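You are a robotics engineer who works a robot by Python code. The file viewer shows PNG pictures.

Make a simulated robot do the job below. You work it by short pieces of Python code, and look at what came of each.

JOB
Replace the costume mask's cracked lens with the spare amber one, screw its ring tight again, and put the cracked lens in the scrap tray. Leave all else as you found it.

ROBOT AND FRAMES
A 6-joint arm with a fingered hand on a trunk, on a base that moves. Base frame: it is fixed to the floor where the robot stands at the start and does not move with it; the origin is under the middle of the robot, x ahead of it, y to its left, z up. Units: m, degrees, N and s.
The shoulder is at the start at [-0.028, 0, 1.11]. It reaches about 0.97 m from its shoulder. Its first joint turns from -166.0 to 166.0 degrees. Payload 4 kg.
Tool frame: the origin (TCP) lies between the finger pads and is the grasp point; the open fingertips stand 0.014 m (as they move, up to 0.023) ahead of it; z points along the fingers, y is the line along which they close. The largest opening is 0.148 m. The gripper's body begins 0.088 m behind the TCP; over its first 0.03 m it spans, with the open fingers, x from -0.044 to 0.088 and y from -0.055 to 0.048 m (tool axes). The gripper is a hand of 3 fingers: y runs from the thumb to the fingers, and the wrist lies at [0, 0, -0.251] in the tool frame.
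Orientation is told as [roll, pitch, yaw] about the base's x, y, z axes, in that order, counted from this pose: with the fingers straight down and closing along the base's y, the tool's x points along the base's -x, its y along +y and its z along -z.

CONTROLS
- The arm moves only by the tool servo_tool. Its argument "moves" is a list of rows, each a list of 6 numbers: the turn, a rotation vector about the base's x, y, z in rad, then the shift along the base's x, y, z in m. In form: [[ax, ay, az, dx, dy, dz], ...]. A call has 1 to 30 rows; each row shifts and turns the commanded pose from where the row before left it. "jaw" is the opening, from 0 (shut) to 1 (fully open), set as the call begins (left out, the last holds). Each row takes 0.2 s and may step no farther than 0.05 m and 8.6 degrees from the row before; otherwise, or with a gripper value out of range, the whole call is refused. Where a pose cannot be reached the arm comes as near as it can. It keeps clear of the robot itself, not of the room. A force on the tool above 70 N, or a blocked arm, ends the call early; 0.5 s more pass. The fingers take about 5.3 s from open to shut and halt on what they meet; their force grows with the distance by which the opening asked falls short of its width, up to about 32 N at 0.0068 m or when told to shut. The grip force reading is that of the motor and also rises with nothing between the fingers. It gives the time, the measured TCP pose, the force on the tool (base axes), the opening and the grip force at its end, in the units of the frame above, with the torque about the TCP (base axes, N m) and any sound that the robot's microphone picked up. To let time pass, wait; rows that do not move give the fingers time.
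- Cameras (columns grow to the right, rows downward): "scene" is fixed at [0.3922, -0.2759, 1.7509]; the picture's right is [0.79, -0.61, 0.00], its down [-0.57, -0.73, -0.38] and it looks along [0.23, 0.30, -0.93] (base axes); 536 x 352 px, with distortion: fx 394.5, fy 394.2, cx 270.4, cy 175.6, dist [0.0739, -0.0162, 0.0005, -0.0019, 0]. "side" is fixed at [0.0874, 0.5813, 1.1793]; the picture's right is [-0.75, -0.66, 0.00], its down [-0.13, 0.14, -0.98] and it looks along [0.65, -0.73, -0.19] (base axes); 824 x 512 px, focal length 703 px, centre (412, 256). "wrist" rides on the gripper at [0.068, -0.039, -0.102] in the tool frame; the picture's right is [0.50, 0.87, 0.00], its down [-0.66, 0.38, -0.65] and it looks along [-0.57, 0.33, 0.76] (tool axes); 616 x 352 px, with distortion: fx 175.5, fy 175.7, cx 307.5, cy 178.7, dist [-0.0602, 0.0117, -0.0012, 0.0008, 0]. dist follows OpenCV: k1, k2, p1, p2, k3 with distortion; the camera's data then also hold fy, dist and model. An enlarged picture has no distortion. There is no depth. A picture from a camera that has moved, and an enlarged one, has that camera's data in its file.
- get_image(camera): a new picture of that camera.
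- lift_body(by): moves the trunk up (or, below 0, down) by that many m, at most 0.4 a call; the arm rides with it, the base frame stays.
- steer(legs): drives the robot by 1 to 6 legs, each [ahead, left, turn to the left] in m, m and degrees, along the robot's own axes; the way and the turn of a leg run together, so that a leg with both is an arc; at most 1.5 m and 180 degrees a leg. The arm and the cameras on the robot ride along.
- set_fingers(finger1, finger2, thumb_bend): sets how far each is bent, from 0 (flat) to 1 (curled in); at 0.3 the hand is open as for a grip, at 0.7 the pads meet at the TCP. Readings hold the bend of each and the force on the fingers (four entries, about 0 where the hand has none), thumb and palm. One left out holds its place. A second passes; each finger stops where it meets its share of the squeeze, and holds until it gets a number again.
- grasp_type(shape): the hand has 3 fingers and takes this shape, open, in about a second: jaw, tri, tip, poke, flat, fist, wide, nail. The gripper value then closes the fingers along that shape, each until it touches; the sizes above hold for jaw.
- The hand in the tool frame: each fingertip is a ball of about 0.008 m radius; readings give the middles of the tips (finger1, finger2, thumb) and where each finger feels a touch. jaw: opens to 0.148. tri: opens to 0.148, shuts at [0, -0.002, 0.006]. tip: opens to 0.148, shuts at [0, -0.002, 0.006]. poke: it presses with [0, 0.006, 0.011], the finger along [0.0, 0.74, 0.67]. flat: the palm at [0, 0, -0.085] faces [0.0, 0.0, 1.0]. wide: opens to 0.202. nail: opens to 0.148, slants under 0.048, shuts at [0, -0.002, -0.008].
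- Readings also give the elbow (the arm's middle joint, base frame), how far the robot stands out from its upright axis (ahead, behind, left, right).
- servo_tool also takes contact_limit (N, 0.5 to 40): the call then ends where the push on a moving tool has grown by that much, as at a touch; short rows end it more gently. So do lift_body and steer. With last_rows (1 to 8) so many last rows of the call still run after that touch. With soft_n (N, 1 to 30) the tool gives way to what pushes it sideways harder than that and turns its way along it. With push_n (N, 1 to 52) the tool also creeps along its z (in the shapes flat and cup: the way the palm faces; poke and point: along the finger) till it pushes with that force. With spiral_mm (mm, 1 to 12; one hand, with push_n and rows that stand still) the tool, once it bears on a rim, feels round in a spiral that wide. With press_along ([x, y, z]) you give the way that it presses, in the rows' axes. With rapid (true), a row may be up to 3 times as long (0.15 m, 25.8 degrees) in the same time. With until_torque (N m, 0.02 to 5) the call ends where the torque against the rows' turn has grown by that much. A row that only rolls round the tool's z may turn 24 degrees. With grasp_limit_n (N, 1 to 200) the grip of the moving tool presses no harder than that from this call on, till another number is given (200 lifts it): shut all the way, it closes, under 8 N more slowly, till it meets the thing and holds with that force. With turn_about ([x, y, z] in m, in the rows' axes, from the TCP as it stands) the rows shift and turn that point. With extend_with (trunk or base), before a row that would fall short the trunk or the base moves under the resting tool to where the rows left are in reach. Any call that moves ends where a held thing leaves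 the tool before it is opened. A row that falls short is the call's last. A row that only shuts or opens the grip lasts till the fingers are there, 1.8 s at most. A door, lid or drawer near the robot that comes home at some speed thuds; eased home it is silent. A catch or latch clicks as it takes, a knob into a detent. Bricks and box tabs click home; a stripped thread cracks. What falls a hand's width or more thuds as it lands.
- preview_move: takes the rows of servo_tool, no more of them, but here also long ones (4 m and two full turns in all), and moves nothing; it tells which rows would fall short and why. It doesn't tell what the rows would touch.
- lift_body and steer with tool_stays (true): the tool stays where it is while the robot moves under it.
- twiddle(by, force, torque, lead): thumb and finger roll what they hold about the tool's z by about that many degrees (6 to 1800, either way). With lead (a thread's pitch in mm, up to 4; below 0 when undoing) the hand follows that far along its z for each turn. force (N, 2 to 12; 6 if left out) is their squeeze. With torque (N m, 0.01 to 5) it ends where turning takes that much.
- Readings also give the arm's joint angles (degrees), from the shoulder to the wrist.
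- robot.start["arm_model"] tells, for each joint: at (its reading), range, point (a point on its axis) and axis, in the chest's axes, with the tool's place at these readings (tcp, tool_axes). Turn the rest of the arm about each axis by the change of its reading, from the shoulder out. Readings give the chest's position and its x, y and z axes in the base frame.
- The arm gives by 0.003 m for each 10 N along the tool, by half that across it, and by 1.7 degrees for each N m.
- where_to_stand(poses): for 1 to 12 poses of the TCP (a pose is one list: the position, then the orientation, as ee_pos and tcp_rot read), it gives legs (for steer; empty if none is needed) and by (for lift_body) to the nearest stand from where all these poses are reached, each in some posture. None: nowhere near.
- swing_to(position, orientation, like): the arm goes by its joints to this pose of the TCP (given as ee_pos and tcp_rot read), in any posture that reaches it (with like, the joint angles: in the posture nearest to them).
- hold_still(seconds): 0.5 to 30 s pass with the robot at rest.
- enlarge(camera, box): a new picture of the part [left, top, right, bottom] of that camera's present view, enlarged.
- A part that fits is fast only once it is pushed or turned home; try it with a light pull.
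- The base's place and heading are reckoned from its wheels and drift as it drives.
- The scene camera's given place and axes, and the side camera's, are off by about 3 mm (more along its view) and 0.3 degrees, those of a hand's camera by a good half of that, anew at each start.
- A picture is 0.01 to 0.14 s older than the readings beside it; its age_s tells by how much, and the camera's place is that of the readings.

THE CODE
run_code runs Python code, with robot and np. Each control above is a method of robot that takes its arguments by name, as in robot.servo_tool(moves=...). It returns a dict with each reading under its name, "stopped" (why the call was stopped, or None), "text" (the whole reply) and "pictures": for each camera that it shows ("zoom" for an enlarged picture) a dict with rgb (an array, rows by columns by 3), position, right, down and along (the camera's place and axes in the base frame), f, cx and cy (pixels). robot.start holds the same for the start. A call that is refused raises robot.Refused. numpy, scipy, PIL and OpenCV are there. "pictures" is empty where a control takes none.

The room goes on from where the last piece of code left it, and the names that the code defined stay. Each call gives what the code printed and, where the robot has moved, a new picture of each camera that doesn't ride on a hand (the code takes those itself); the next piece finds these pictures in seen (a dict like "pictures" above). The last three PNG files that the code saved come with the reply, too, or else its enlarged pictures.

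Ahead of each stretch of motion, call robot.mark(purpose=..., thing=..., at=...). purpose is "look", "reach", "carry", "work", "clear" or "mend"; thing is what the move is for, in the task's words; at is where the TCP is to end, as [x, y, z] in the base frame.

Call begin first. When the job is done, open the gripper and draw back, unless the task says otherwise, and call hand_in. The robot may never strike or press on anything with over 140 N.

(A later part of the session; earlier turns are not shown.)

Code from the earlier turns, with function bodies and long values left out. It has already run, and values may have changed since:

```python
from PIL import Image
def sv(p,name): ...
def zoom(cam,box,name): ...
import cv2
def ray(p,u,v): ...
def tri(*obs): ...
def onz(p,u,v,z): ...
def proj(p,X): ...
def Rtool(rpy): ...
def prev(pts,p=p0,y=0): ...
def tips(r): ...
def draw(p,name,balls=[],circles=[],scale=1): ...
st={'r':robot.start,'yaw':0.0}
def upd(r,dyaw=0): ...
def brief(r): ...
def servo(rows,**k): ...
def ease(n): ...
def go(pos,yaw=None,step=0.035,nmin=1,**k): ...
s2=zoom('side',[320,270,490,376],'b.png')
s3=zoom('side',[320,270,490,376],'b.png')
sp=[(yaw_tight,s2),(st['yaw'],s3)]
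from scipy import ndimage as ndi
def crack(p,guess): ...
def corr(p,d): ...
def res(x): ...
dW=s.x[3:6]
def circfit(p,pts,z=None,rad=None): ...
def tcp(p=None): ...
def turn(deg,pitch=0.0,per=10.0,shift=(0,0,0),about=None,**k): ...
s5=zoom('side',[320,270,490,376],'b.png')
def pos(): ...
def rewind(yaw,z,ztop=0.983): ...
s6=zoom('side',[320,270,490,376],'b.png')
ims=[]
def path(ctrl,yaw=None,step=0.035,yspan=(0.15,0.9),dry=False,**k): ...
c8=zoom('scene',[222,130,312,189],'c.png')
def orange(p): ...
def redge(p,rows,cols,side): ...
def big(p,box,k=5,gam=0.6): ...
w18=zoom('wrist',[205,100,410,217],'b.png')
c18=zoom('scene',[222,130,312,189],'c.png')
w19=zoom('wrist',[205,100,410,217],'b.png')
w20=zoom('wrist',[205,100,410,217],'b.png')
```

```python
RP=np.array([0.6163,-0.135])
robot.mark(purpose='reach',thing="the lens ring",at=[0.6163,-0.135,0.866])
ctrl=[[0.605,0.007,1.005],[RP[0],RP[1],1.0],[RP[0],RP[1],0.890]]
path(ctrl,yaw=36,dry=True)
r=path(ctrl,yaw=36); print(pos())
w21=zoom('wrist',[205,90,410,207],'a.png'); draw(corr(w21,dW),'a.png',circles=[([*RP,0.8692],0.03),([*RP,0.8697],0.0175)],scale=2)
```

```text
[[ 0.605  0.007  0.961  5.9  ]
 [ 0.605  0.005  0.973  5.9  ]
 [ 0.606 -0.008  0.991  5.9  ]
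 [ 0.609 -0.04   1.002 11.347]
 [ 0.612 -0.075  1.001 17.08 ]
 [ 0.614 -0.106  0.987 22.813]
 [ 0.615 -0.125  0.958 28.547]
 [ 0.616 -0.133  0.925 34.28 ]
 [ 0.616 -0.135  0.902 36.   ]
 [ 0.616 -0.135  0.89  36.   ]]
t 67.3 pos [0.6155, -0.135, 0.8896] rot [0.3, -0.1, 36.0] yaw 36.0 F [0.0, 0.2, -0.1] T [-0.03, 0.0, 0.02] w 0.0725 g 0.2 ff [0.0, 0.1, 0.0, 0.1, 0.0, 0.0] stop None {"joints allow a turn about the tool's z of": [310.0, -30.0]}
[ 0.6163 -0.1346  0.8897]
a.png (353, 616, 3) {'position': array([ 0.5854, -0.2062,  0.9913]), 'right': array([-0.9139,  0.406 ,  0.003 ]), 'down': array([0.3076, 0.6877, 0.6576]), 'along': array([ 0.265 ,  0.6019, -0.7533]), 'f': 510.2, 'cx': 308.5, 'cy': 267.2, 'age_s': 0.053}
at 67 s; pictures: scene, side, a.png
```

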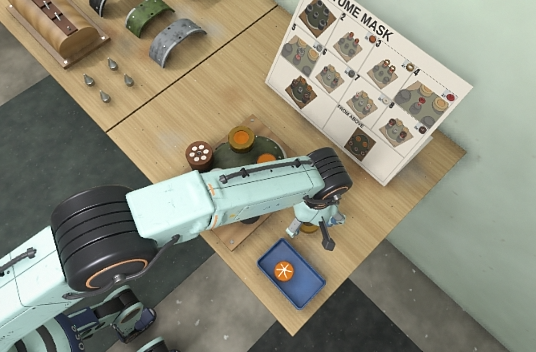

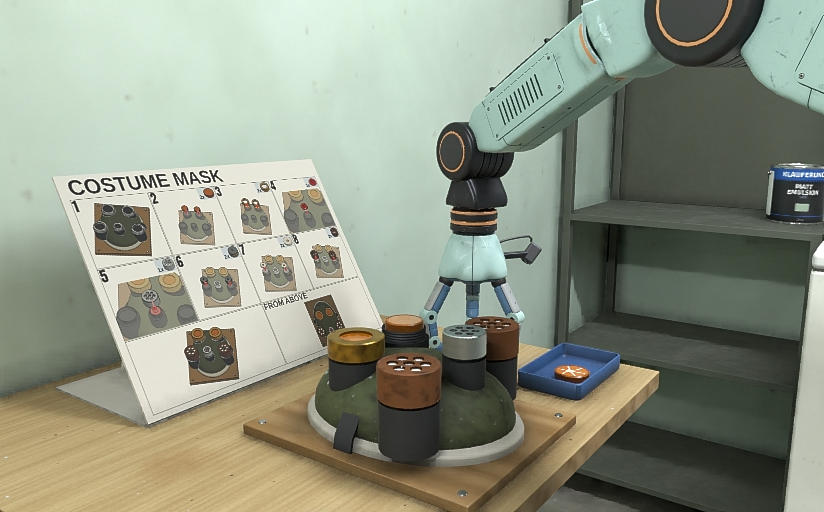

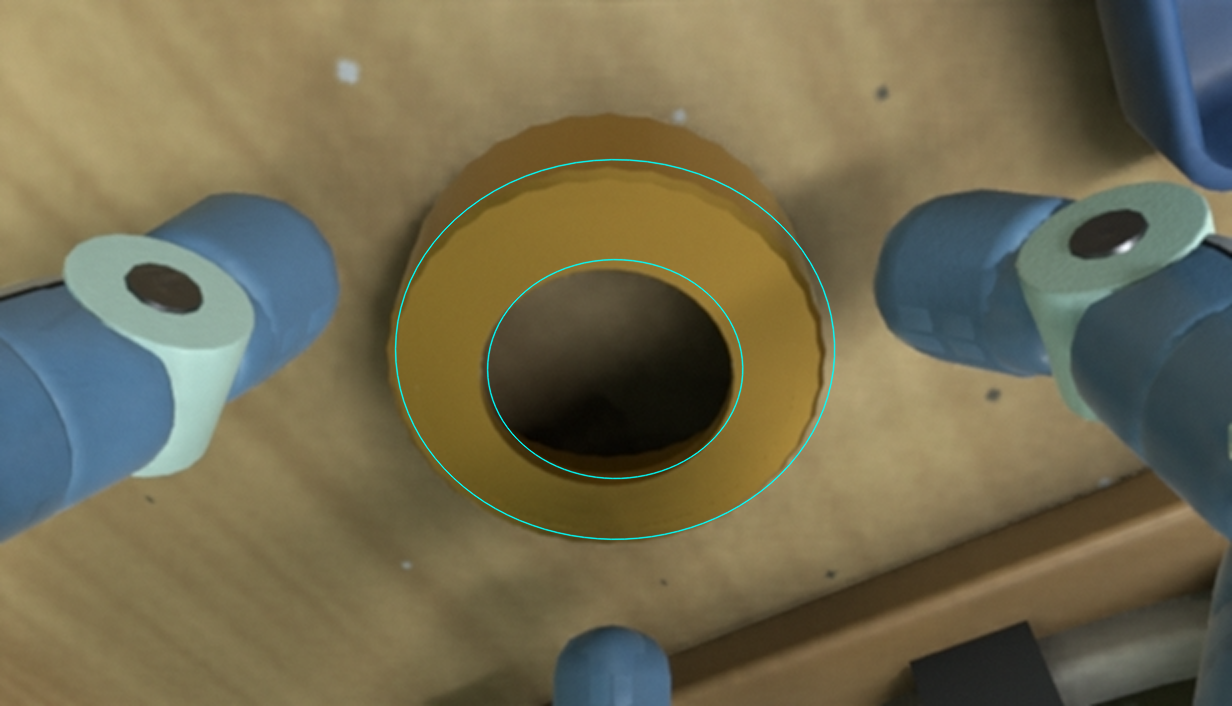

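```python
r=servo([[0,0,0,0.0001,0.0003,-0.012],[0,0,0,0,0,-0.008],[0,0,0,0,0,-0.0035]])
r=servo([[0]*6],jaw=0.0,grasp_limit_n=22); p_r2=pos(); print(p_r2,r['fingertips'])
w22=zoom('wrist',[205,110,410,227],'a.png')
ff=r['finger forces']
if min(ff[0],ff[1],ff[4])>8 and 0.050<r['width']<0.058:
    robot.mark(purpose='carry',thing="the lens ring, onto the mask's eye",at=[0.6055,0.009,0.960])
    ctrl=[[RP[0],RP[1],1.01],[0.6055,0.009,1.02],[0.6055,0.009,0.978]]
    path(ctrl,dry=True,step=0.03)
    r=path(ctrl,step=0.03); print(pos())
s23=zoom('side',[320,270,490,376],'b.png')
w23=zoom('wrist',[205,90,410,227],'c.png')
Image.fromarray(big(w23,(150,0,470,350),3)).save('c.png')
```

```text
t 68.2 pos [0.6163, -0.135, 0.8655] rot [0.3, -0.1, 36.0] yaw 36.0 F [0.4, -0.8, -0.1] T [0.04, 0.03, 0.02] w 0.0725 g 0.0 ff [0.0, 0.0, 0.1, 0.0, 0.1, 0.0] stop None {"joints allow a turn about the tool's z of": [310.0, -30.0]}
t 69.9 pos [0.6163, -0.135, 0.8657] rot [0.3, -0.1, 36.0] yaw 36.0 F [0.1, 0.2, -0.1] T [-0.01, 0.07, 0.0] w 0.0532 g 21.4 ff [18.8, 19.3, 0.0, 0.0, 19.5, 0.1] stop None {'mean force': [-0.13, -0.18, 0.18], 'touch': [[0.024, 0.0152, 0.005], [-0.0259, 0.0156, 0.0049], [-0.0002, -0.0286, 0.0047]], "joints allow a turn about the tool's z of": [310.0, -30.0]}
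[ 0.6163 -0.1346  0.8669] [[0.0289, 0.0165, 0.0051], [-0.03, 0.0171, 0.0048], [-0.0004, -0.033, 0.0054]]
a.png (353, 616, 3) {'position': array([ 0.5843, -0.206 ,  0.9696]), 'right': array([-0.9126,  0.4087,  0.0028]), 'down': array([0.3096, 0.6869, 0.6576]), 'along': array([ 0.2668,  0.601 , -0.7534]), 'f': 512.9, 'cx': 308.4, 'cy': 206.8, 'age_s': 0.027}
[[ 0.616 -0.135  0.867 36.   ]
 [ 0.616 -0.135  0.876 36.   ]
 [ 0.616 -0.134  0.894 36.   ]
 [ 0.616 -0.131  0.922 36.   ]
 [ 0.616 -0.126  0.948 36.   ]
 [ 0.615 -0.117  0.974 36.   ]
 [ 0.614 -0.102  0.997 36.   ]
 [ 0.612 -0.08   1.012 36.   ]
 [ 0.61  -0.053  1.015 36.   ]
 [ 0.608 -0.026  1.014 36.   ]
 [ 0.606 -0.001  1.003 36.   ]
 [ 0.606  0.008  0.987 36.   ]
 [ 0.606  0.009  0.978 36.   ]]
t 72.8 pos [0.606, 0.0084, 0.9756] rot [0.3, -0.2, 35.9] yaw 35.9 F [-0.4, 0.9, -0.1] T [-0.01, -0.01, -0.01] w 0.0532 g 22.0 ff [19.2, 19.7, 0.1, 0.1, 19.4, 0.1] stop None {'touch': [[0.025, 0.0151, 0.0047], [-0.0267, 0.0151, 0.0055], [-0.0002, -0.028, 0.0055]], "joints allow a turn about the tool's z of": [290.0, -40.0]}
[0.6057 0.0085 0.9767]
b.png (512, 824, 3) {'position': array([0.0874, 0.5813, 1.1793]), 'right': array([-0.7474, -0.6644,  0.    ]), 'down': array([-0.1275,  0.1434, -0.9814]), 'along': array([ 0.6521, -0.7335, -0.1919]), 'f': 3397.3, 'cx': 445.8, 'cy': -67.6, 'age_s': 0.071}
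c.png (353, 616, 3) {'position': array([ 0.5733, -0.0632,  1.0793]), 'right': array([-0.9125,  0.4091,  0.0016]), 'down': array([0.3093, 0.6874, 0.657 ]), 'along': array([ 0.2678,  0.6001, -0.7538]), 'f': 438.8, 'cx': 308.5, 'cy': 228.7, 'age_s': 0.035}
at 73 s; pictures: scene, side, a.png, b.png, c.png
```

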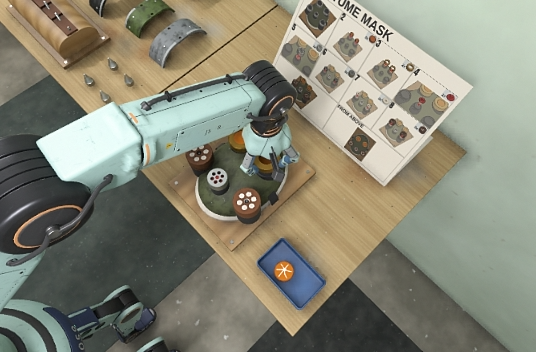

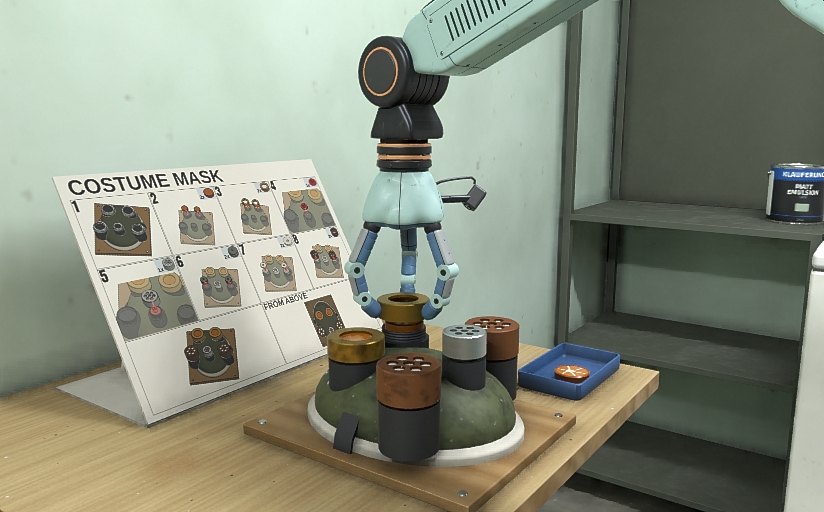

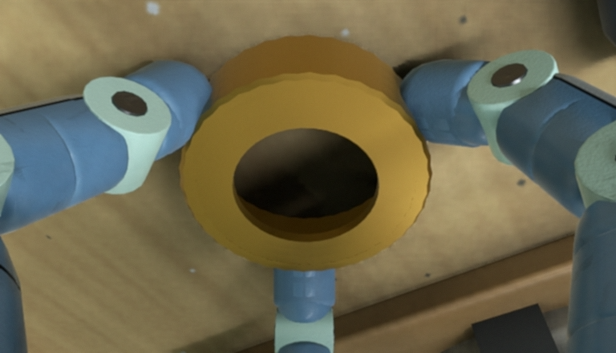

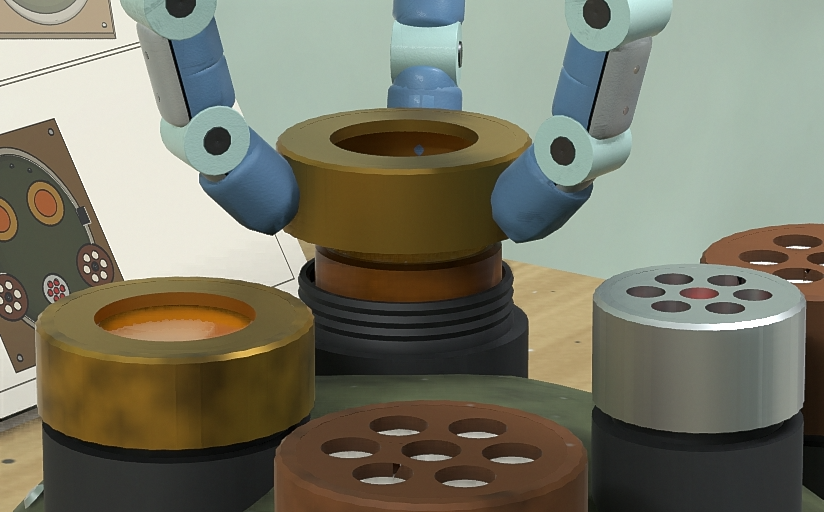

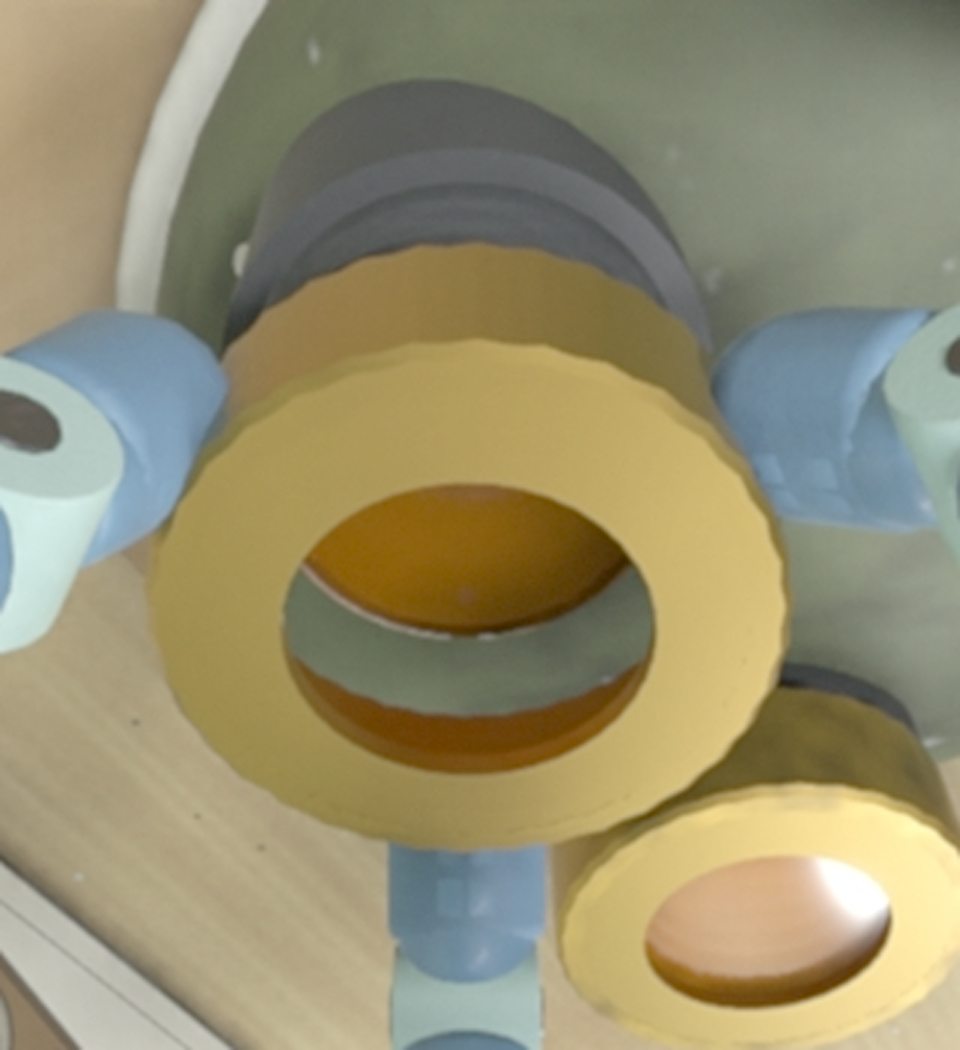

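```python
r=servo([[0,0,0,-0.0001,-0.0002,-0.004],[0,0,0,0,0,-0.004],[0,0,0,0,0,-0.003]]+[[0,0,0,0,0,-0.0012]]*8,contact_limit=4.0)
print(pos())
s24=zoom('side',[320,270,490,376],'b.png')
w24=zoom('wrist',[205,110,410,227],'c.png')
```

```text
t 75.7 pos [0.6051, 0.0079, 0.9592] rot [0.3, -0.2, 35.9] yaw 35.9 F [0.2, 0.0, 1.0] T [-0.02, -0.03, 0.0] w 0.0532 g 21.8 ff [19.8, 20.0, 0.1, 0.1, 20.6, 0.0] stop stopped in row 11: the force on the tool changed by as much as was asked; the commanded pose now lies on the row's line, as far along as the tool got {'touch': [[0.0248, 0.0149, 0.0043], [-0.0259, 0.0151, 0.0053], [0.0, -0.0285, 0.0054]], "joints allow a turn about the tool's z of": [290.0, -40.0], 'stopped in row 11': "the force on the tool changed by as much as was asked; the commanded pose now lies on the row's line, as far along as the tool got"}
[0.6056 0.0083 0.9598]
b.png (512, 824, 3) {'position': array([0.0874, 0.5813, 1.1793]), 'right': array([-0.7474, -0.6644,  0.    ]), 'down': array([-0.1275,  0.1434, -0.9814]), 'along': array([ 0.6521, -0.7335, -0.1919]), 'f': 3397.3, 'cx': 445.8, 'cy': -67.6, 'age_s': 0.073}
c.png (353, 616, 3) {'position': array([ 0.5743, -0.0631,  1.0619]), 'right': array([-0.9135,  0.4069,  0.0013]), 'down': array([0.3074, 0.6881, 0.6573]), 'along': array([ 0.2666,  0.6008, -0.7536]), 'f': 512.9, 'cx': 308.4, 'cy': 206.8, 'age_s': 0.036}
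at 76 s; pictures: scene, side, b.png, c.png
```

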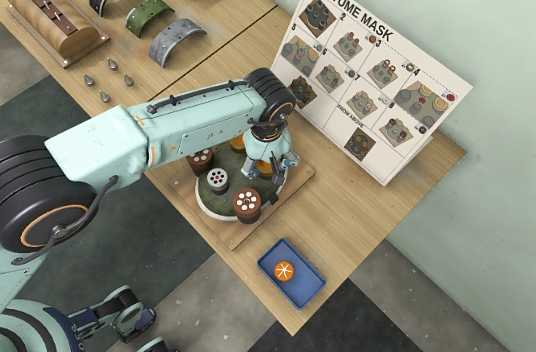

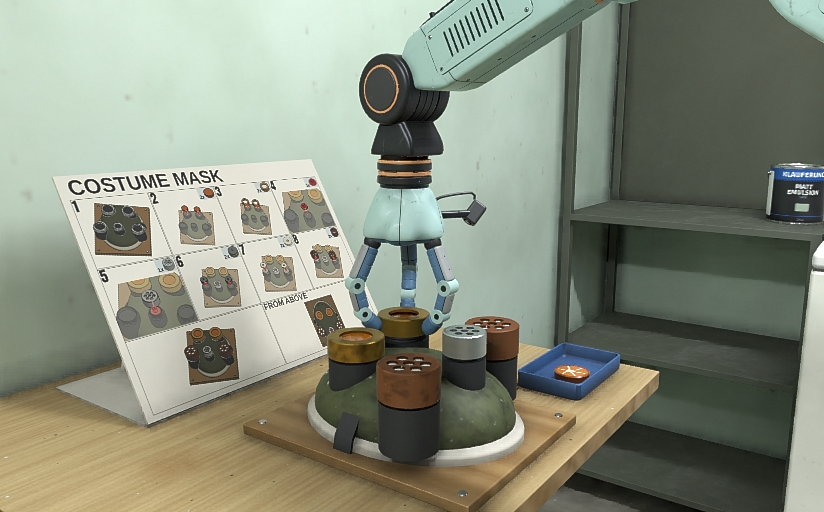

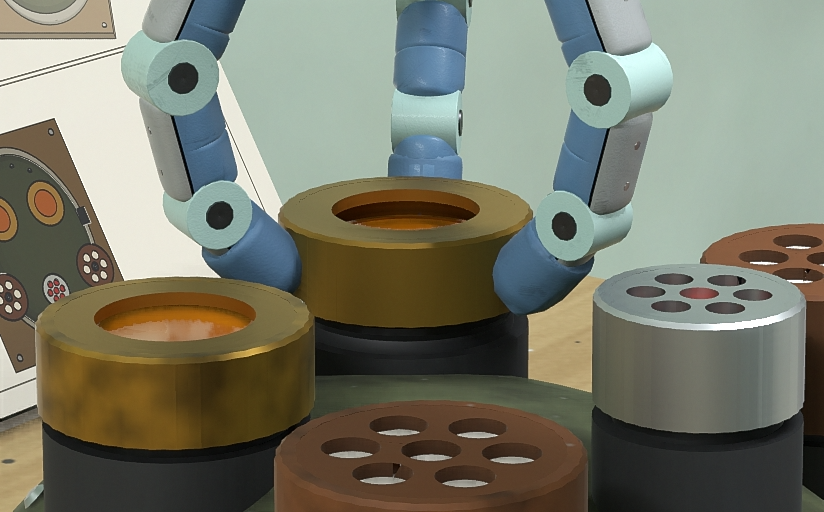

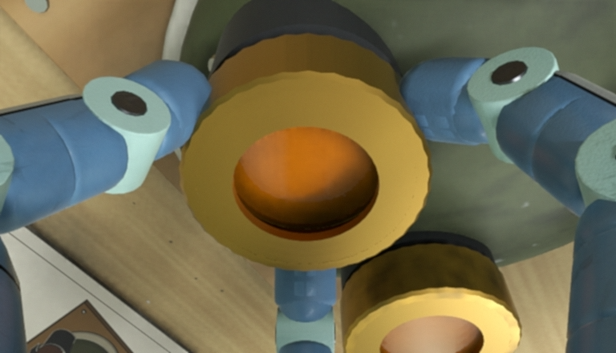

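```python
robot.mark(purpose='work',thing="screw the lens ring tight",at=[0.6056,0.009,0.955])
yaw_s1=st['yaw']
for i,(d,dn) in enumerate([(-94,-0.001),(-192,0)]):
    F=np.array(st['r']['force']); F=np.where(np.abs(F)>2.5,F,0)
    r=turn(d,0.003,per=[10,14][i],shift=(F[0]*0.0002,F[1]*0.0002,dn),until_torque=0.3)
    p=robot.enlarge(camera='side',box=[320,270,490,376])['pictures']['zoom']; sv(p,'abc'[i]+'.png')
    print('   done',yaw_s1-st['yaw'])
    if r['stopped'] or np.linalg.norm(r['force'])>8: break
w25=zoom('wrist',[205,110,410,227],'c.png')
```

```text
t 78.0 pos [0.6036, 0.0097, 0.958] rot [0.0, 0.0, -58.3] yaw -58.3 F [-2.7, 1.3, 2.1] T [-0.01, 0.01, 0.01] w 0.0535 g 22.7 ff [20.3, 19.8, 0.0, 0.0, 21.1, 0.1] stop None {'touch': [[0.0246, 0.0146, 0.005], [-0.0256, 0.0149, 0.0051], [0.0006, -0.0282, 0.0048]], "joints allow a turn about the tool's z of": [200.0, -140.0]}
   tcp [0.6066 0.0107 0.9586]
   done 94.19999999999999
t 81.2 pos [0.6056, 0.0092, 0.9567] rot [0.2, -0.1, 110.1] yaw -249.9 F [0.5, -0.1, 2.3] T [0.04, -0.05, 0.03] w 0.0533 g 22.1 ff [19.0, 21.4, 0.0, 0.0, 21.3, 0.0] stop None {'touch': [[0.024, 0.0157, 0.0054], [-0.0265, 0.0148, 0.0054], [-0.0005, -0.0282, 0.0054]], "joints allow a turn about the tool's z of": [10.0, -330.0]}
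   tcp [0.6072 0.0096 0.9578]
   done 285.8
c.png (353, 616, 3) {'position': array([ 0.6674, -0.0406,  1.0595]), 'right': array([-0.6425, -0.7662,  0.0021]), 'down': array([-0.5777,  0.4861,  0.6557]), 'along': array([-0.5035,  0.4202, -0.755 ]), 'f': 512.9, 'cx': 308.4, 'cy': 206.8, 'age_s': 0.041}
at 81 s; pictures: scene, side, a.png, b.png, c.png
```

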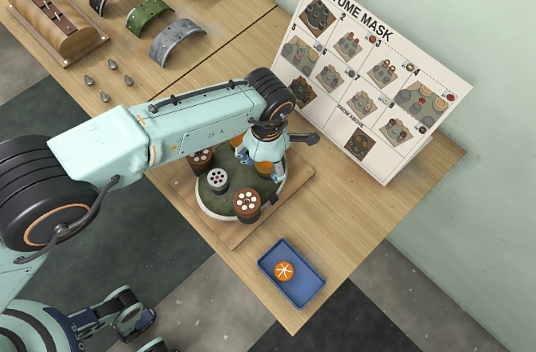

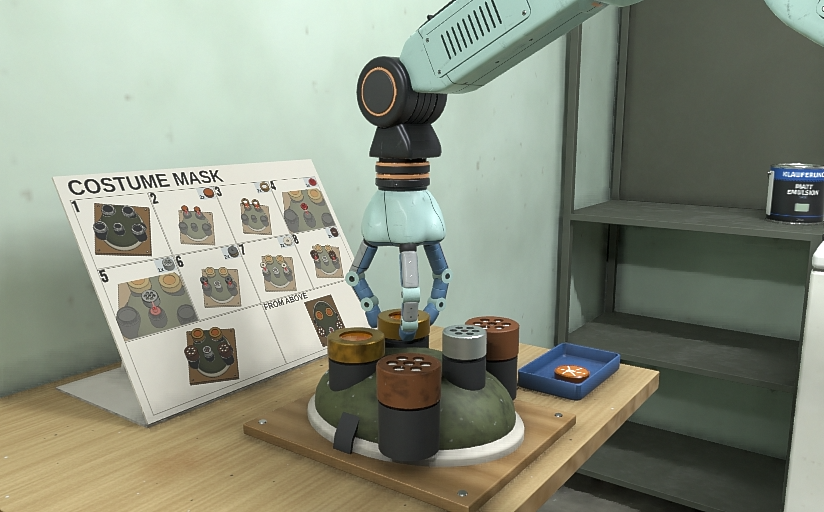

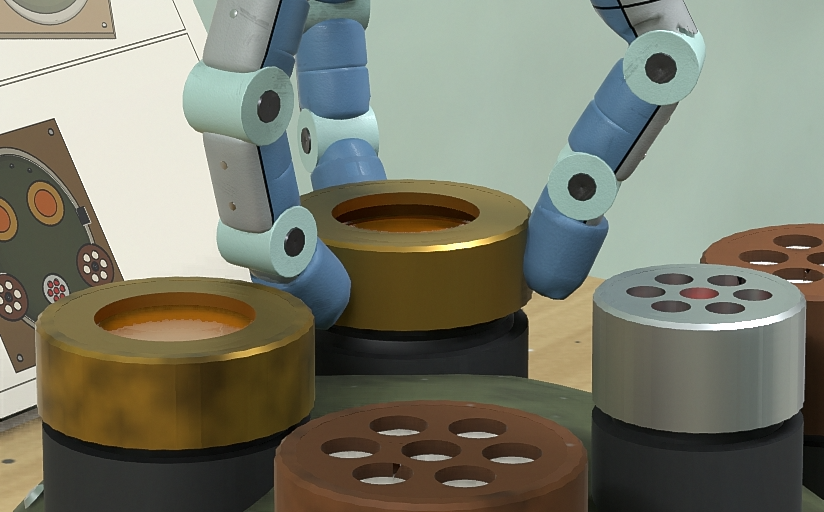

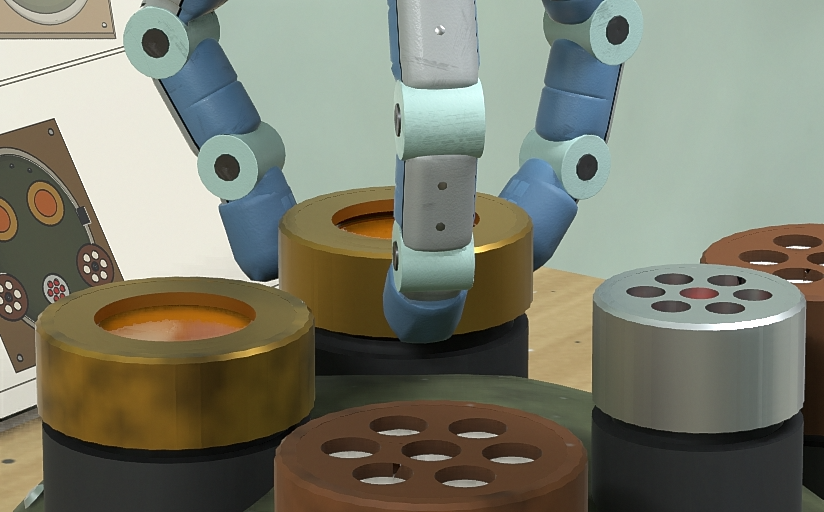

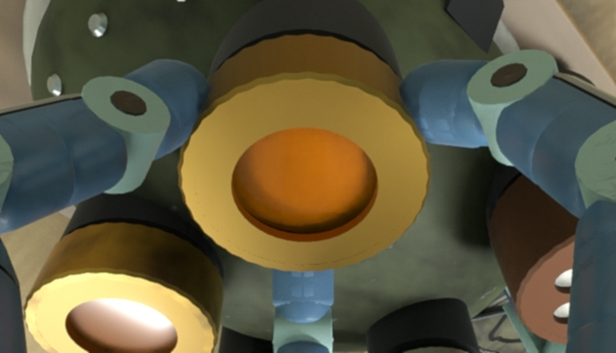

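```python
done=yaw_s1-st['yaw']
N=np.array([0.6059,0.0092])
r=rewind(28,0.9565)
w26=zoom('wrist',[205,110,410,227],'a.png')
if np.linalg.norm(r['force'])<4:
    r=servo([[0]*6],jaw=0.0,grasp_limit_n=28); print(r['fingertips'])
    yaw_s2=st['yaw']
    for i,d in enumerate([-100,-115]):
        F=np.array(st['r']['force']); F=np.where(np.abs(F)>2.5,F,0)
        r=turn(d,0.003,per=14,shift=(F[0]*0.0003,F[1]*0.0003,0),until_torque=0.25)
        print('   done',done+yaw_s2-st['yaw'])
        if r['stopped'] or np.linalg.norm(r['force'])>8: break
s27=zoom('side',[320,270,490,376],'b.png')
w27=zoom('wrist',[205,110,410,227],'c.png')
```

```text
t 82.1 pos [0.6059, 0.0097, 0.9542] rot [0.1, -0.1, 110.0] yaw -250.0 F [0.1, 0.2, 0.7] T [0.01, 0.0, 0.03] w 0.0717 g 0.1 ff [0.1, 0.0, 0.0, 0.1, 0.1, 0.1] stop None {'mean force': [0.45, 0.19, 1.38], "joints allow a turn about the tool's z of": [10.0, -330.0]}
t 85.8 pos [0.6048, 0.0069, 0.9555] rot [-0.1, -0.1, 28.2] yaw 28.2 F [-0.7, 0.2, 0.4] T [0.02, 0.03, -0.02] w 0.0717 g 0.1 ff [0.0, 0.0, 0.0, 0.0, 0.1, 0.0] stop None {"joints allow a turn about the tool's z of": [290.0, -50.0]}
   tcp [0.6057 0.0091 0.9574]
a.png (353, 616, 3) {'position': array([ 0.5638, -0.0572,  1.0591]), 'right': array([-0.8491,  0.5281, -0.0059]), 'down': array([0.3956, 0.6432, 0.6556]), 'along': array([ 0.35  ,  0.5545, -0.7551]), 'f': 512.9, 'cx': 308.4, 'cy': 206.8, 'age_s': 0.053}
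t 87.0 pos [0.605, 0.0074, 0.9552] rot [-0.1, -0.3, 27.9] yaw 27.9 F [0.4, -1.0, 0.2] T [0.01, 0.05, -0.06] w 0.0541 g 28.1 ff [22.3, 21.9, 0.0, 0.1, 22.5, 0.0] stop None {'mean force': [-0.15, 0.12, 0.07], 'touch': [[0.0244, 0.0144, 0.0055], [-0.0264, 0.0153, 0.0055], [0.0003, -0.0287, 0.005]], "joints allow a turn about the tool's z of": [290.0, -50.0]}
[[0.0288, 0.0174, 0.0055], [-0.0298, 0.0165, 0.0052], [0.0002, -0.032, 0.005]]
t 89.0 pos [0.6048, 0.0083, 0.9553] rot [-0.1, 0.0, -72.1] yaw -72.1 F [-3.1, 3.0, 0.1] T [-0.03, -0.01, 0.02] w 0.0541 g 27.8 ff [25.9, 23.6, 0.0, 0.0, 26.3, 0.0] stop None {'touch': [[0.0259, 0.014, 0.0057], [-0.0244, 0.0152, 0.0053], [-0.0003, -0.0278, 0.0046]], "joints allow a turn about the tool's z of": [190.0, -150.0]}
   tcp [0.6055 0.0091 0.9556]
   done 385.79999999999995
t 91.1 pos [0.6055, 0.0092, 0.9539] rot [-0.3, 0.2, 172.8] yaw -187.2 F [4.2, 1.5, 0.9] T [0.03, 0.04, 0.06] w 0.0541 g 27.9 ff [24.6, 23.2, 0.0, 0.0, 27.6, 0.0] stop None {'touch': [[0.026, 0.0134, 0.0041], [-0.0261, 0.0154, 0.0046], [-0.0001, -0.0282, 0.0047]], "joints allow a turn about the tool's z of": [70.0, -270.0]}
   tcp [0.6058 0.0105 0.9551]
   done 500.9
b.png (512, 824, 3) {'position': array([0.0874, 0.5813, 1.1793]), 'right': array([-0.7474, -0.6644,  0.    ]), 'down': array([-0.1275,  0.1434, -0.9814]), 'along': array([ 0.6521, -0.7335, -0.1919]), 'f': 3397.3, 'cx': 445.8, 'cy': -67.6, 'age_s': 0.087}
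c.png (353, 616, 3) {'position': array([0.6776, 0.0405, 1.0573]), 'right': array([ 0.3868, -0.9222, -0.0013]), 'down': array([-0.6996, -0.2944,  0.6511]), 'along': array([-0.6008, -0.251 , -0.759 ]), 'f': 512.9, 'cx': 308.4, 'cy': 206.8, 'age_s': 0.051}
at 91 s; pictures: scene, side, a.png, b.png, c.png
```

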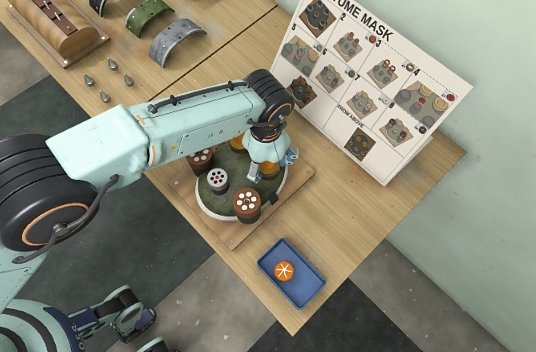

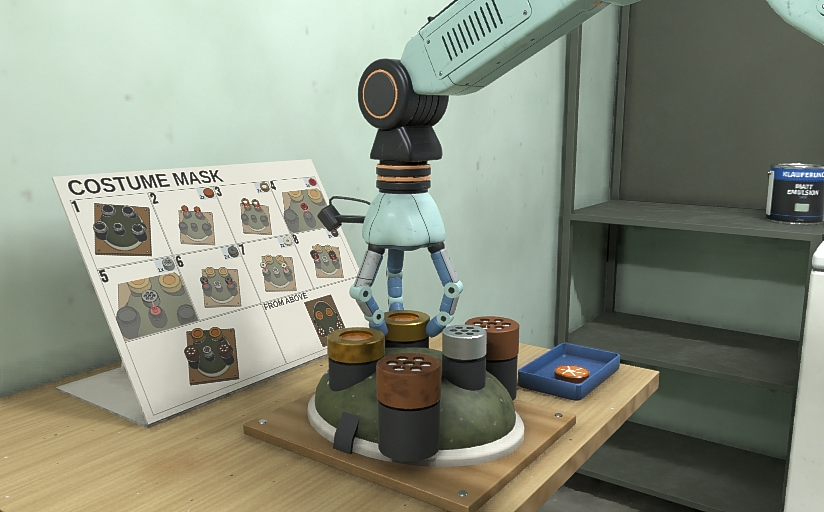

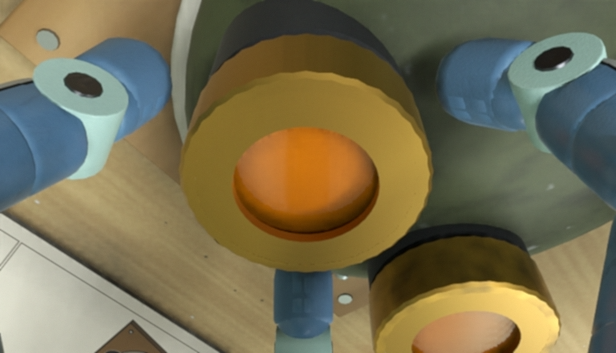

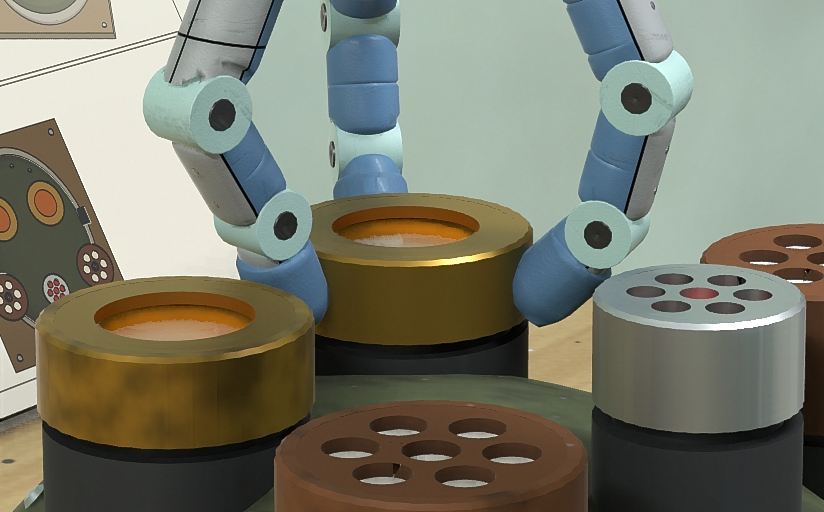

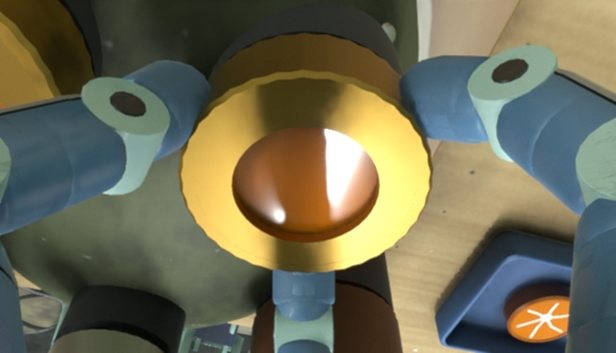

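```python
r=turn(-63,0.003,per=3,shift=(0.001,0.0002,0),until_torque=0.25)
print('   done',done+yaw_s2-st['yaw']); print(r['text'])
s28=zoom('side',[320,270,490,376],'b.png')
w28=zoom('wrist',[205,110,410,227],'c.png')
def bottom(p,cols,rows=(325,356)):
    im=p['rgb'].astype(float)[rows[0]:rows[1],cols[0]:cols[1]]; l=(im[...,0]-im[...,2]).mean(1)
    return rows[0]+((l-l[-3:].mean())/(l[:3].mean()-l[-3:].mean())).sum()
print([round(bottom(p,(365,395)),2) for p in (s2,s3,s5,s27,s28)])
```

```text
t 95.9 pos [0.605, 0.0097, 0.953] rot [-0.2, 0.0, 113.3] yaw -246.7 F [-0.1, -0.2, 0.2] T [-0.03, 0.06, 0.23] w 0.0541 g 28.6 ff [26.1, 25.2, 0.0, 0.0, 25.3, 0.1] stop stopped in row 21: the torque grew by the amount asked; the commanded pose is now the measured one {'touch': [[0.0257, 0.0137, 0.005], [-0.0256, 0.0155, 0.0052], [-0.0004, -0.0277, 0.0042]], "joints allow a turn about the tool's z of": [10.0, -330.0], 'stopped in row 21': 'the torque grew by the amount asked; the commanded pose is now the measured one'}
   tcp [0.6068 0.0105 0.9549]
   done 560.4
time: 95.9
ee_pos: [0.605, 0.0097, 0.953]
tcp_rot: [-0.2, 0.0, 113.3]
force: [-0.1, -0.2, 0.2]
wrist_torque: [-0.03, 0.06, 0.23]
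width: 0.0541
grasp_force: 28.6
shape: jaw
bend: [0.56, 0.56, 0.55]
finger forces: [26.1, 25.2, 0.0, 0.0, 25.3, 0.1]
fingertips: [[0.0295, 0.0161, 0.0056], [-0.0291, 0.0171, 0.0047], [0.0002, -0.032, 0.005]]
touch: [[0.0257, 0.0137, 0.005], [-0.0256, 0.0155, 0.0052], [-0.0004, -0.0277, 0.0042]]
joint angles: [-0.8, 40.7, 0.0, 67.8, 0.0, 62.9, 157.6]
elbow: [0.2811, 0.0023, 1.3256]
joints allow a turn about the tool's z of: [10.0, -330.0]
trunk travel left (down, up): [-0.261, 0.056]
robot x, y, heading: [-0.0016, -0.0014, -0.1]
stands out: [0.695, 0.287, 0.358, 0.26]
chest position: [-0.0575, -0.0003, 1.1148]
chest axes: [[0.9893, -0.0001, -0.1457], [0.0001, 1.0, 0.0], [0.1457, 0.0, 0.9893]]
stopped in row 21: the torque grew by the amount asked; the commanded pose is now the measured one
b.png (512, 824, 3) {'position': array([0.0874, 0.5813, 1.1793]), 'right': array([-0.7474, -0.6644,  0.    ]), 'down': array([-0.1275,  0.1434, -0.9814]), 'along': array([ 0.6521, -0.7335, -0.1919]), 'f': 3397.3, 'cx': 445.8, 'cy': -67.6, 'age_s': 0.11}
c.png (353, 616, 3) {'position': array([ 0.6691, -0.0366,  1.0569]), 'right': array([-0.5984, -0.8012, -0.004 ]), 'down': array([-0.6082,  0.451 ,  0.6532]), 'along': array([-0.5215,  0.3933, -0.7572]), 'f': 512.9, 'cx': 308.4, 'cy': 206.8, 'age_s': 0.04}
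[np.float64(346.01), np.float64(345.05), np.float64(336.55), np.float64(344.54), np.float64(346.85)]
at 96 s; pictures: scene, side, b.png, c.png
```

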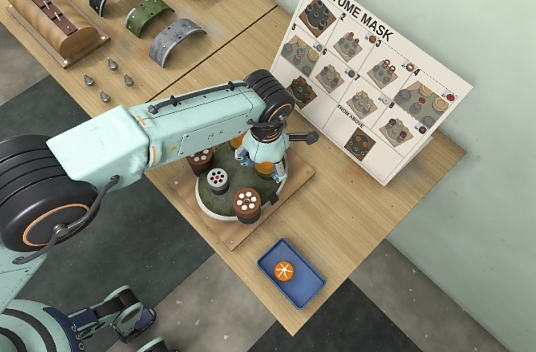

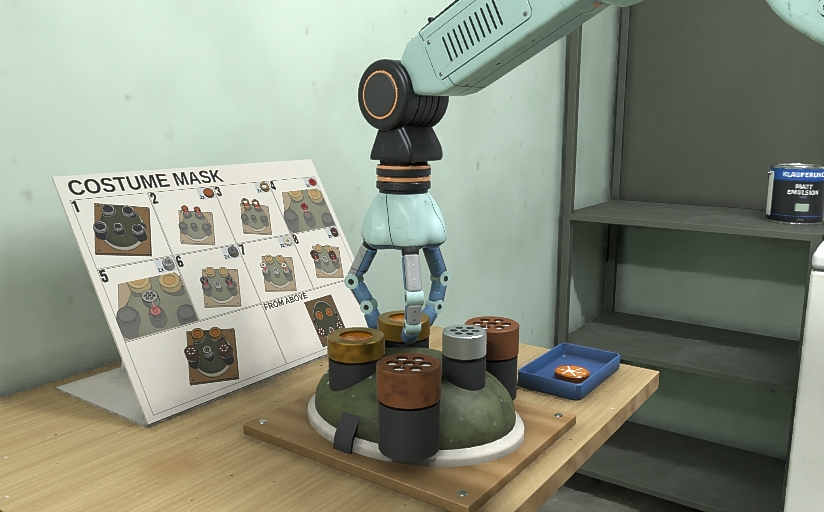

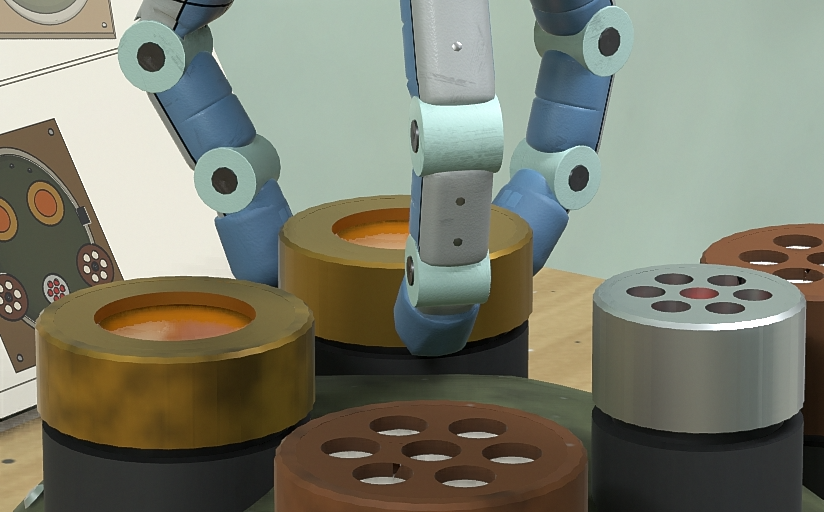

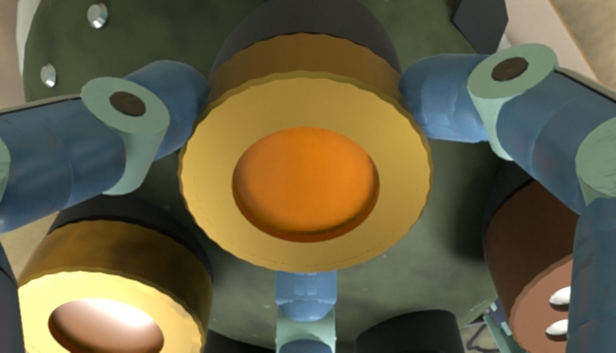

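```python
L=[('s2',s2),('s3',s3),('sp2',sp[2][1]),('sp3',sp[3][1]),('s5',s5),('s6',s6),('free',ims[2]),('s23',s23),('s24',s24),('p',p),('s27',s27),('s28',s28)]
tiles=[]
for n,q in L:
    print(n,round(bottom(q,(150,200),(435,460)),2))
    t=np.ascontiguousarray(q['rgb'][265:475,20:330].astype(np.uint8)); cv2.putText(t,n,(5,200),0,0.6,(255,255,255),1); tiles.append(t)
Image.fromarray(np.vstack([np.hstack(tiles[i:i+3]) for i in range(0,12,3)])).save('a.png')
```

```text
s2 449.56
s3 449.53
sp2 449.55
sp3 449.46
s5 449.48
s6 449.49
free 449.56
s23 449.52
s24 449.49
p 449.53
s27 449.81
s28 449.78
at 96 s; pictures: a.png
```

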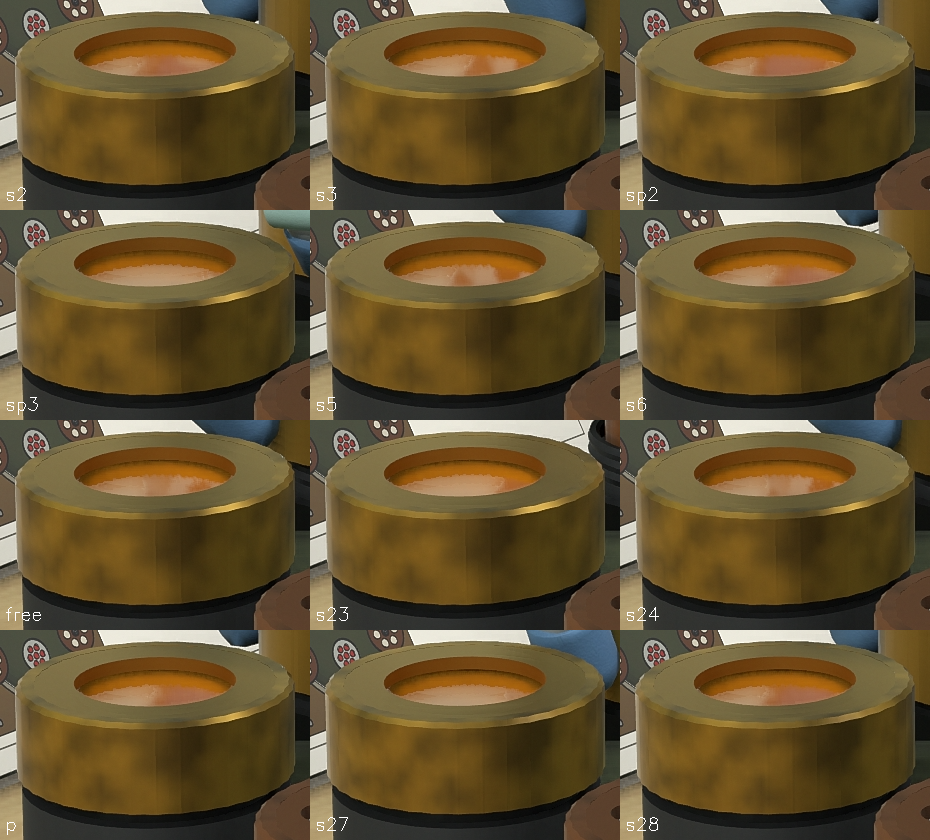

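```python
G=np.array([0.5974,0.0949])
def unwrap(p,c=G,rad=0.0299,zs=np.linspace(0.9405,0.9545,30),a0=62,a1=202):
    th=np.radians(np.arange(a0,a1,0.5)); out=[]
    for z in zs:
        uv=proj(p,np.stack([c[0]+rad*np.cos(th),c[1]+rad*np.sin(th),z+0*th],1))
        out.append(ndi.map_coordinates(p['rgb'][...,0].astype(float),[uv[:,1],uv[:,0]],order=1))
    o=np.log(np.array(out)+5); o=ndi.gaussian_filter(o,1.5); return o-o.mean(0)
def rotshift(p,q,**k):
    a,b=unwrap(p,**k),unwrap(q,**k); res=[]
    for s in range(-120,121):
        x,y=(a[:,:a.shape[1]-s],b[:,s:]) if s>=0 else (a[:,-s:],b[:,:s])
        res.append((np.corrcoef(x.ravel(),y.ravel())[0,1],s*0.5))
    return max(res)
for n,q in L[-4:]: print(n,rotshift(s2,q))
im=np.vstack([unwrap(s2),unwrap(s28)]); Image.fromarray(cv2.resize(np.clip(128+im*500,0,255).astype(np.uint8),None,fx=3,fy=3)).save('a.png')
for q in [w28,w27]:
    pass
w29=zoom('wrist',[150,130,350,260],'b.png'); draw(corr(w29,dW),'b.png',circles=[([0.5971,0.0927,0.959],0.0175),([0.5971,0.0927,0.9585],0.03)],scale=2)
```

```text
s24 (np.float64(0.9991286547019812), 0.0)
p (np.float64(0.9990756337380106), 0.0)
s27 (np.float64(0.9914897050031249), 16.5)
s28 (np.float64(0.991502882629296), 16.5)
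b.png (353, 616, 3) {'position': array([ 0.6691, -0.0366,  1.0569]), 'right': array([-0.5984, -0.8012, -0.004 ]), 'down': array([-0.6082,  0.451 ,  0.6532]), 'along': array([-0.5215,  0.3933, -0.7572]), 'f': 451.5, 'cx': 467.3, 'cy': 130.8, 'age_s': 0.04}
at 96 s; pictures: a.png, b.png
```

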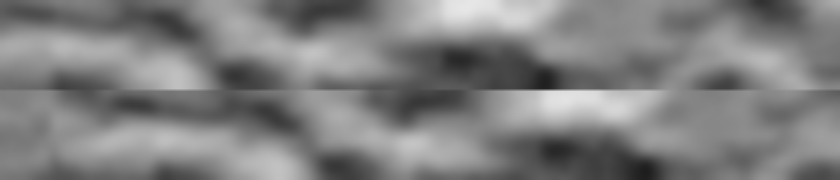

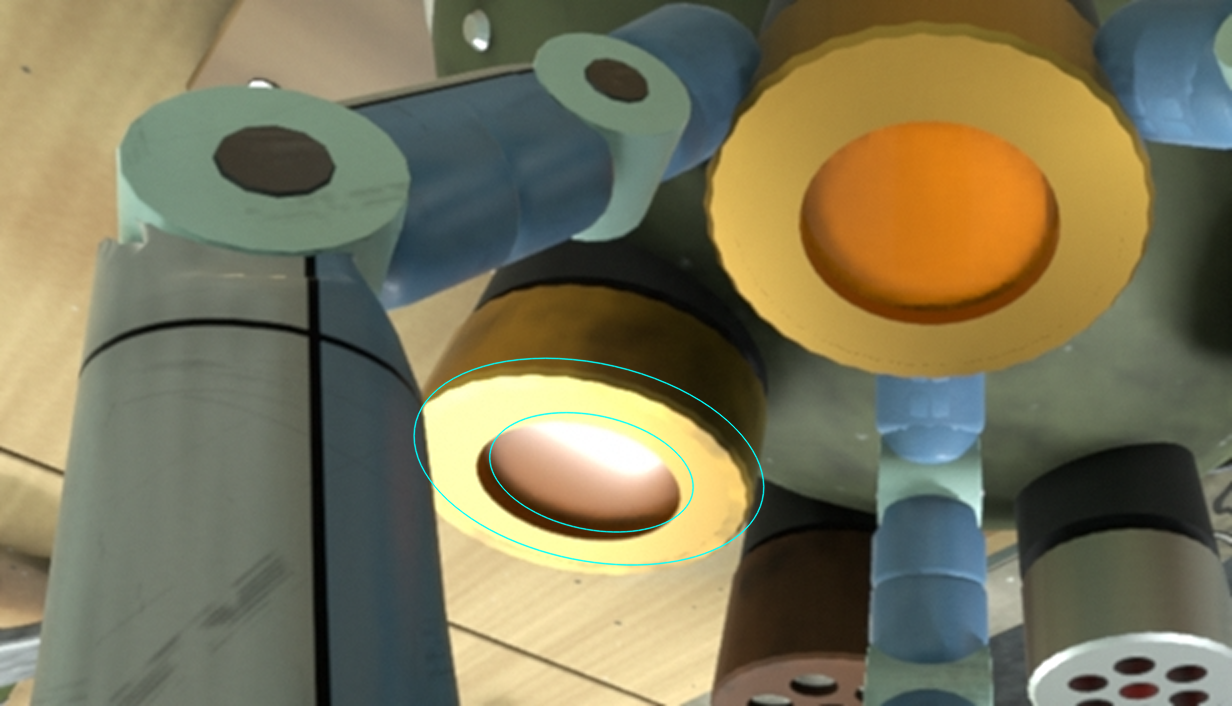

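```python
robot.mark(purpose='clear',thing="the tightened lens ring",at=[0.6059,0.0098,0.955])
r=servo([[0]*6],jaw=0.49)
s30=zoom('side',[320,270,490,376],'a.png'); print('ring bottom',bottom(s30,(365,395)),rotshift(s2,s30))
G2=np.array([0.5972,0.0935])
robot.mark(purpose='mend',thing="the other lens's ring, brushed loose",at=[0.5972,0.0935,0.956])
ctrl=[[0.6059,0.0098,0.997],[G2[0],G2[1],0.999],[G2[0],G2[1],0.981]]
path(ctrl,yaw=-165,step=0.02,yspan=(0.2,1.0),dry=True)
r=path(ctrl,yaw=-165,step=0.02,yspan=(0.2,1.0)); print(pos())
w31=zoom('wrist',[205,90,410,207],'b.png'); draw(corr(w31,dW),'b.png',circles=[([*G2,0.9585],0.03),([*G2,0.959],0.0175)],scale=2)
s31=zoom('side',[290,270,460,376],'c.png')
```

```text
t 96.9 pos [0.6046, 0.0097, 0.9532] rot [-0.1, 0.0, 113.0] yaw -247.0 F [-1.1, 0.2, -0.2] T [-0.01, 0.01, 0.0] w 0.0728 g 0.0 ff [0.0, 0.1, 0.1, 0.1, 0.1, 0.0] stop None {'mean force': [0.34, 0.29, 0.14], "joints allow a turn about the tool's z of": [10.0, -330.0]}
a.png (512, 824, 3) {'position': array([0.0874, 0.5813, 1.1793]), 'right': array([-0.7474, -0.6644,  0.    ]), 'down': array([-0.1275,  0.1434, -0.9814]), 'along': array([ 0.6521, -0.7335, -0.1919]), 'f': 3397.3, 'cx': 445.8, 'cy': -67.6, 'age_s': 0.113}
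ring bottom 346.3224630730865 (np.float64(0.9914317107982049), 16.5)
[[   0.605    0.009    0.953 -247.   ]
 [   0.605    0.009    0.957 -247.   ]
 [   0.605    0.01     0.963 -247.   ]
 [   0.605    0.012    0.972 -247.   ]
 [   0.605    0.016    0.98  -243.846]
 [   0.604    0.021    0.987 -235.962]
 [   0.604    0.029    0.993 -228.077]
 [   0.603    0.037    0.996 -220.192]
 [   0.602    0.046    0.998 -212.308]
 [   0.601    0.055    0.998 -204.423]
 [   0.6      0.065    0.998 -196.538]
 [   0.599    0.074    0.997 -188.654]
 [   0.598    0.083    0.994 -180.769]
 [   0.598    0.09     0.989 -172.885]
 [   0.597    0.093    0.984 -167.628]
 [   0.597    0.094    0.981 -165.   ]]
t 100.4 pos [0.5986, 0.0928, 0.9814] rot [-0.1, -0.1, -165.0] yaw -165.0 F [-0.3, 0.3, -0.8] T [-0.01, 0.05, 0.0] w 0.0733 g 0.1 ff [0.0, 0.1, 0.0, 0.0, 0.1, 0.0] stop None {"joints allow a turn about the tool's z of": [80.0, -250.0]}
[0.5988 0.0933 0.9821]
b.png (353, 616, 3) {'position': array([0.6544, 0.1491, 1.0846]), 'right': array([ 0.707 , -0.7072, -0.0007]), 'down': array([-0.5342, -0.5347,  0.6548]), 'along': array([-0.4636, -0.4626, -0.7557]), 'f': 510.2, 'cx': 308.5, 'cy': 267.2, 'age_s': 0.026}
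c.png (512, 824, 3) {'position': array([0.0874, 0.5813, 1.1793]), 'right': array([-0.7474, -0.6644,  0.    ]), 'down': array([-0.1275,  0.1434, -0.9814]), 'along': array([ 0.6521, -0.7335, -0.1919]), 'f': 3397.3, 'cx': 590.7, 'cy': -67.6, 'age_s': 0.096}
at 100 s; pictures: scene, side, a.png, b.png, c.png
```

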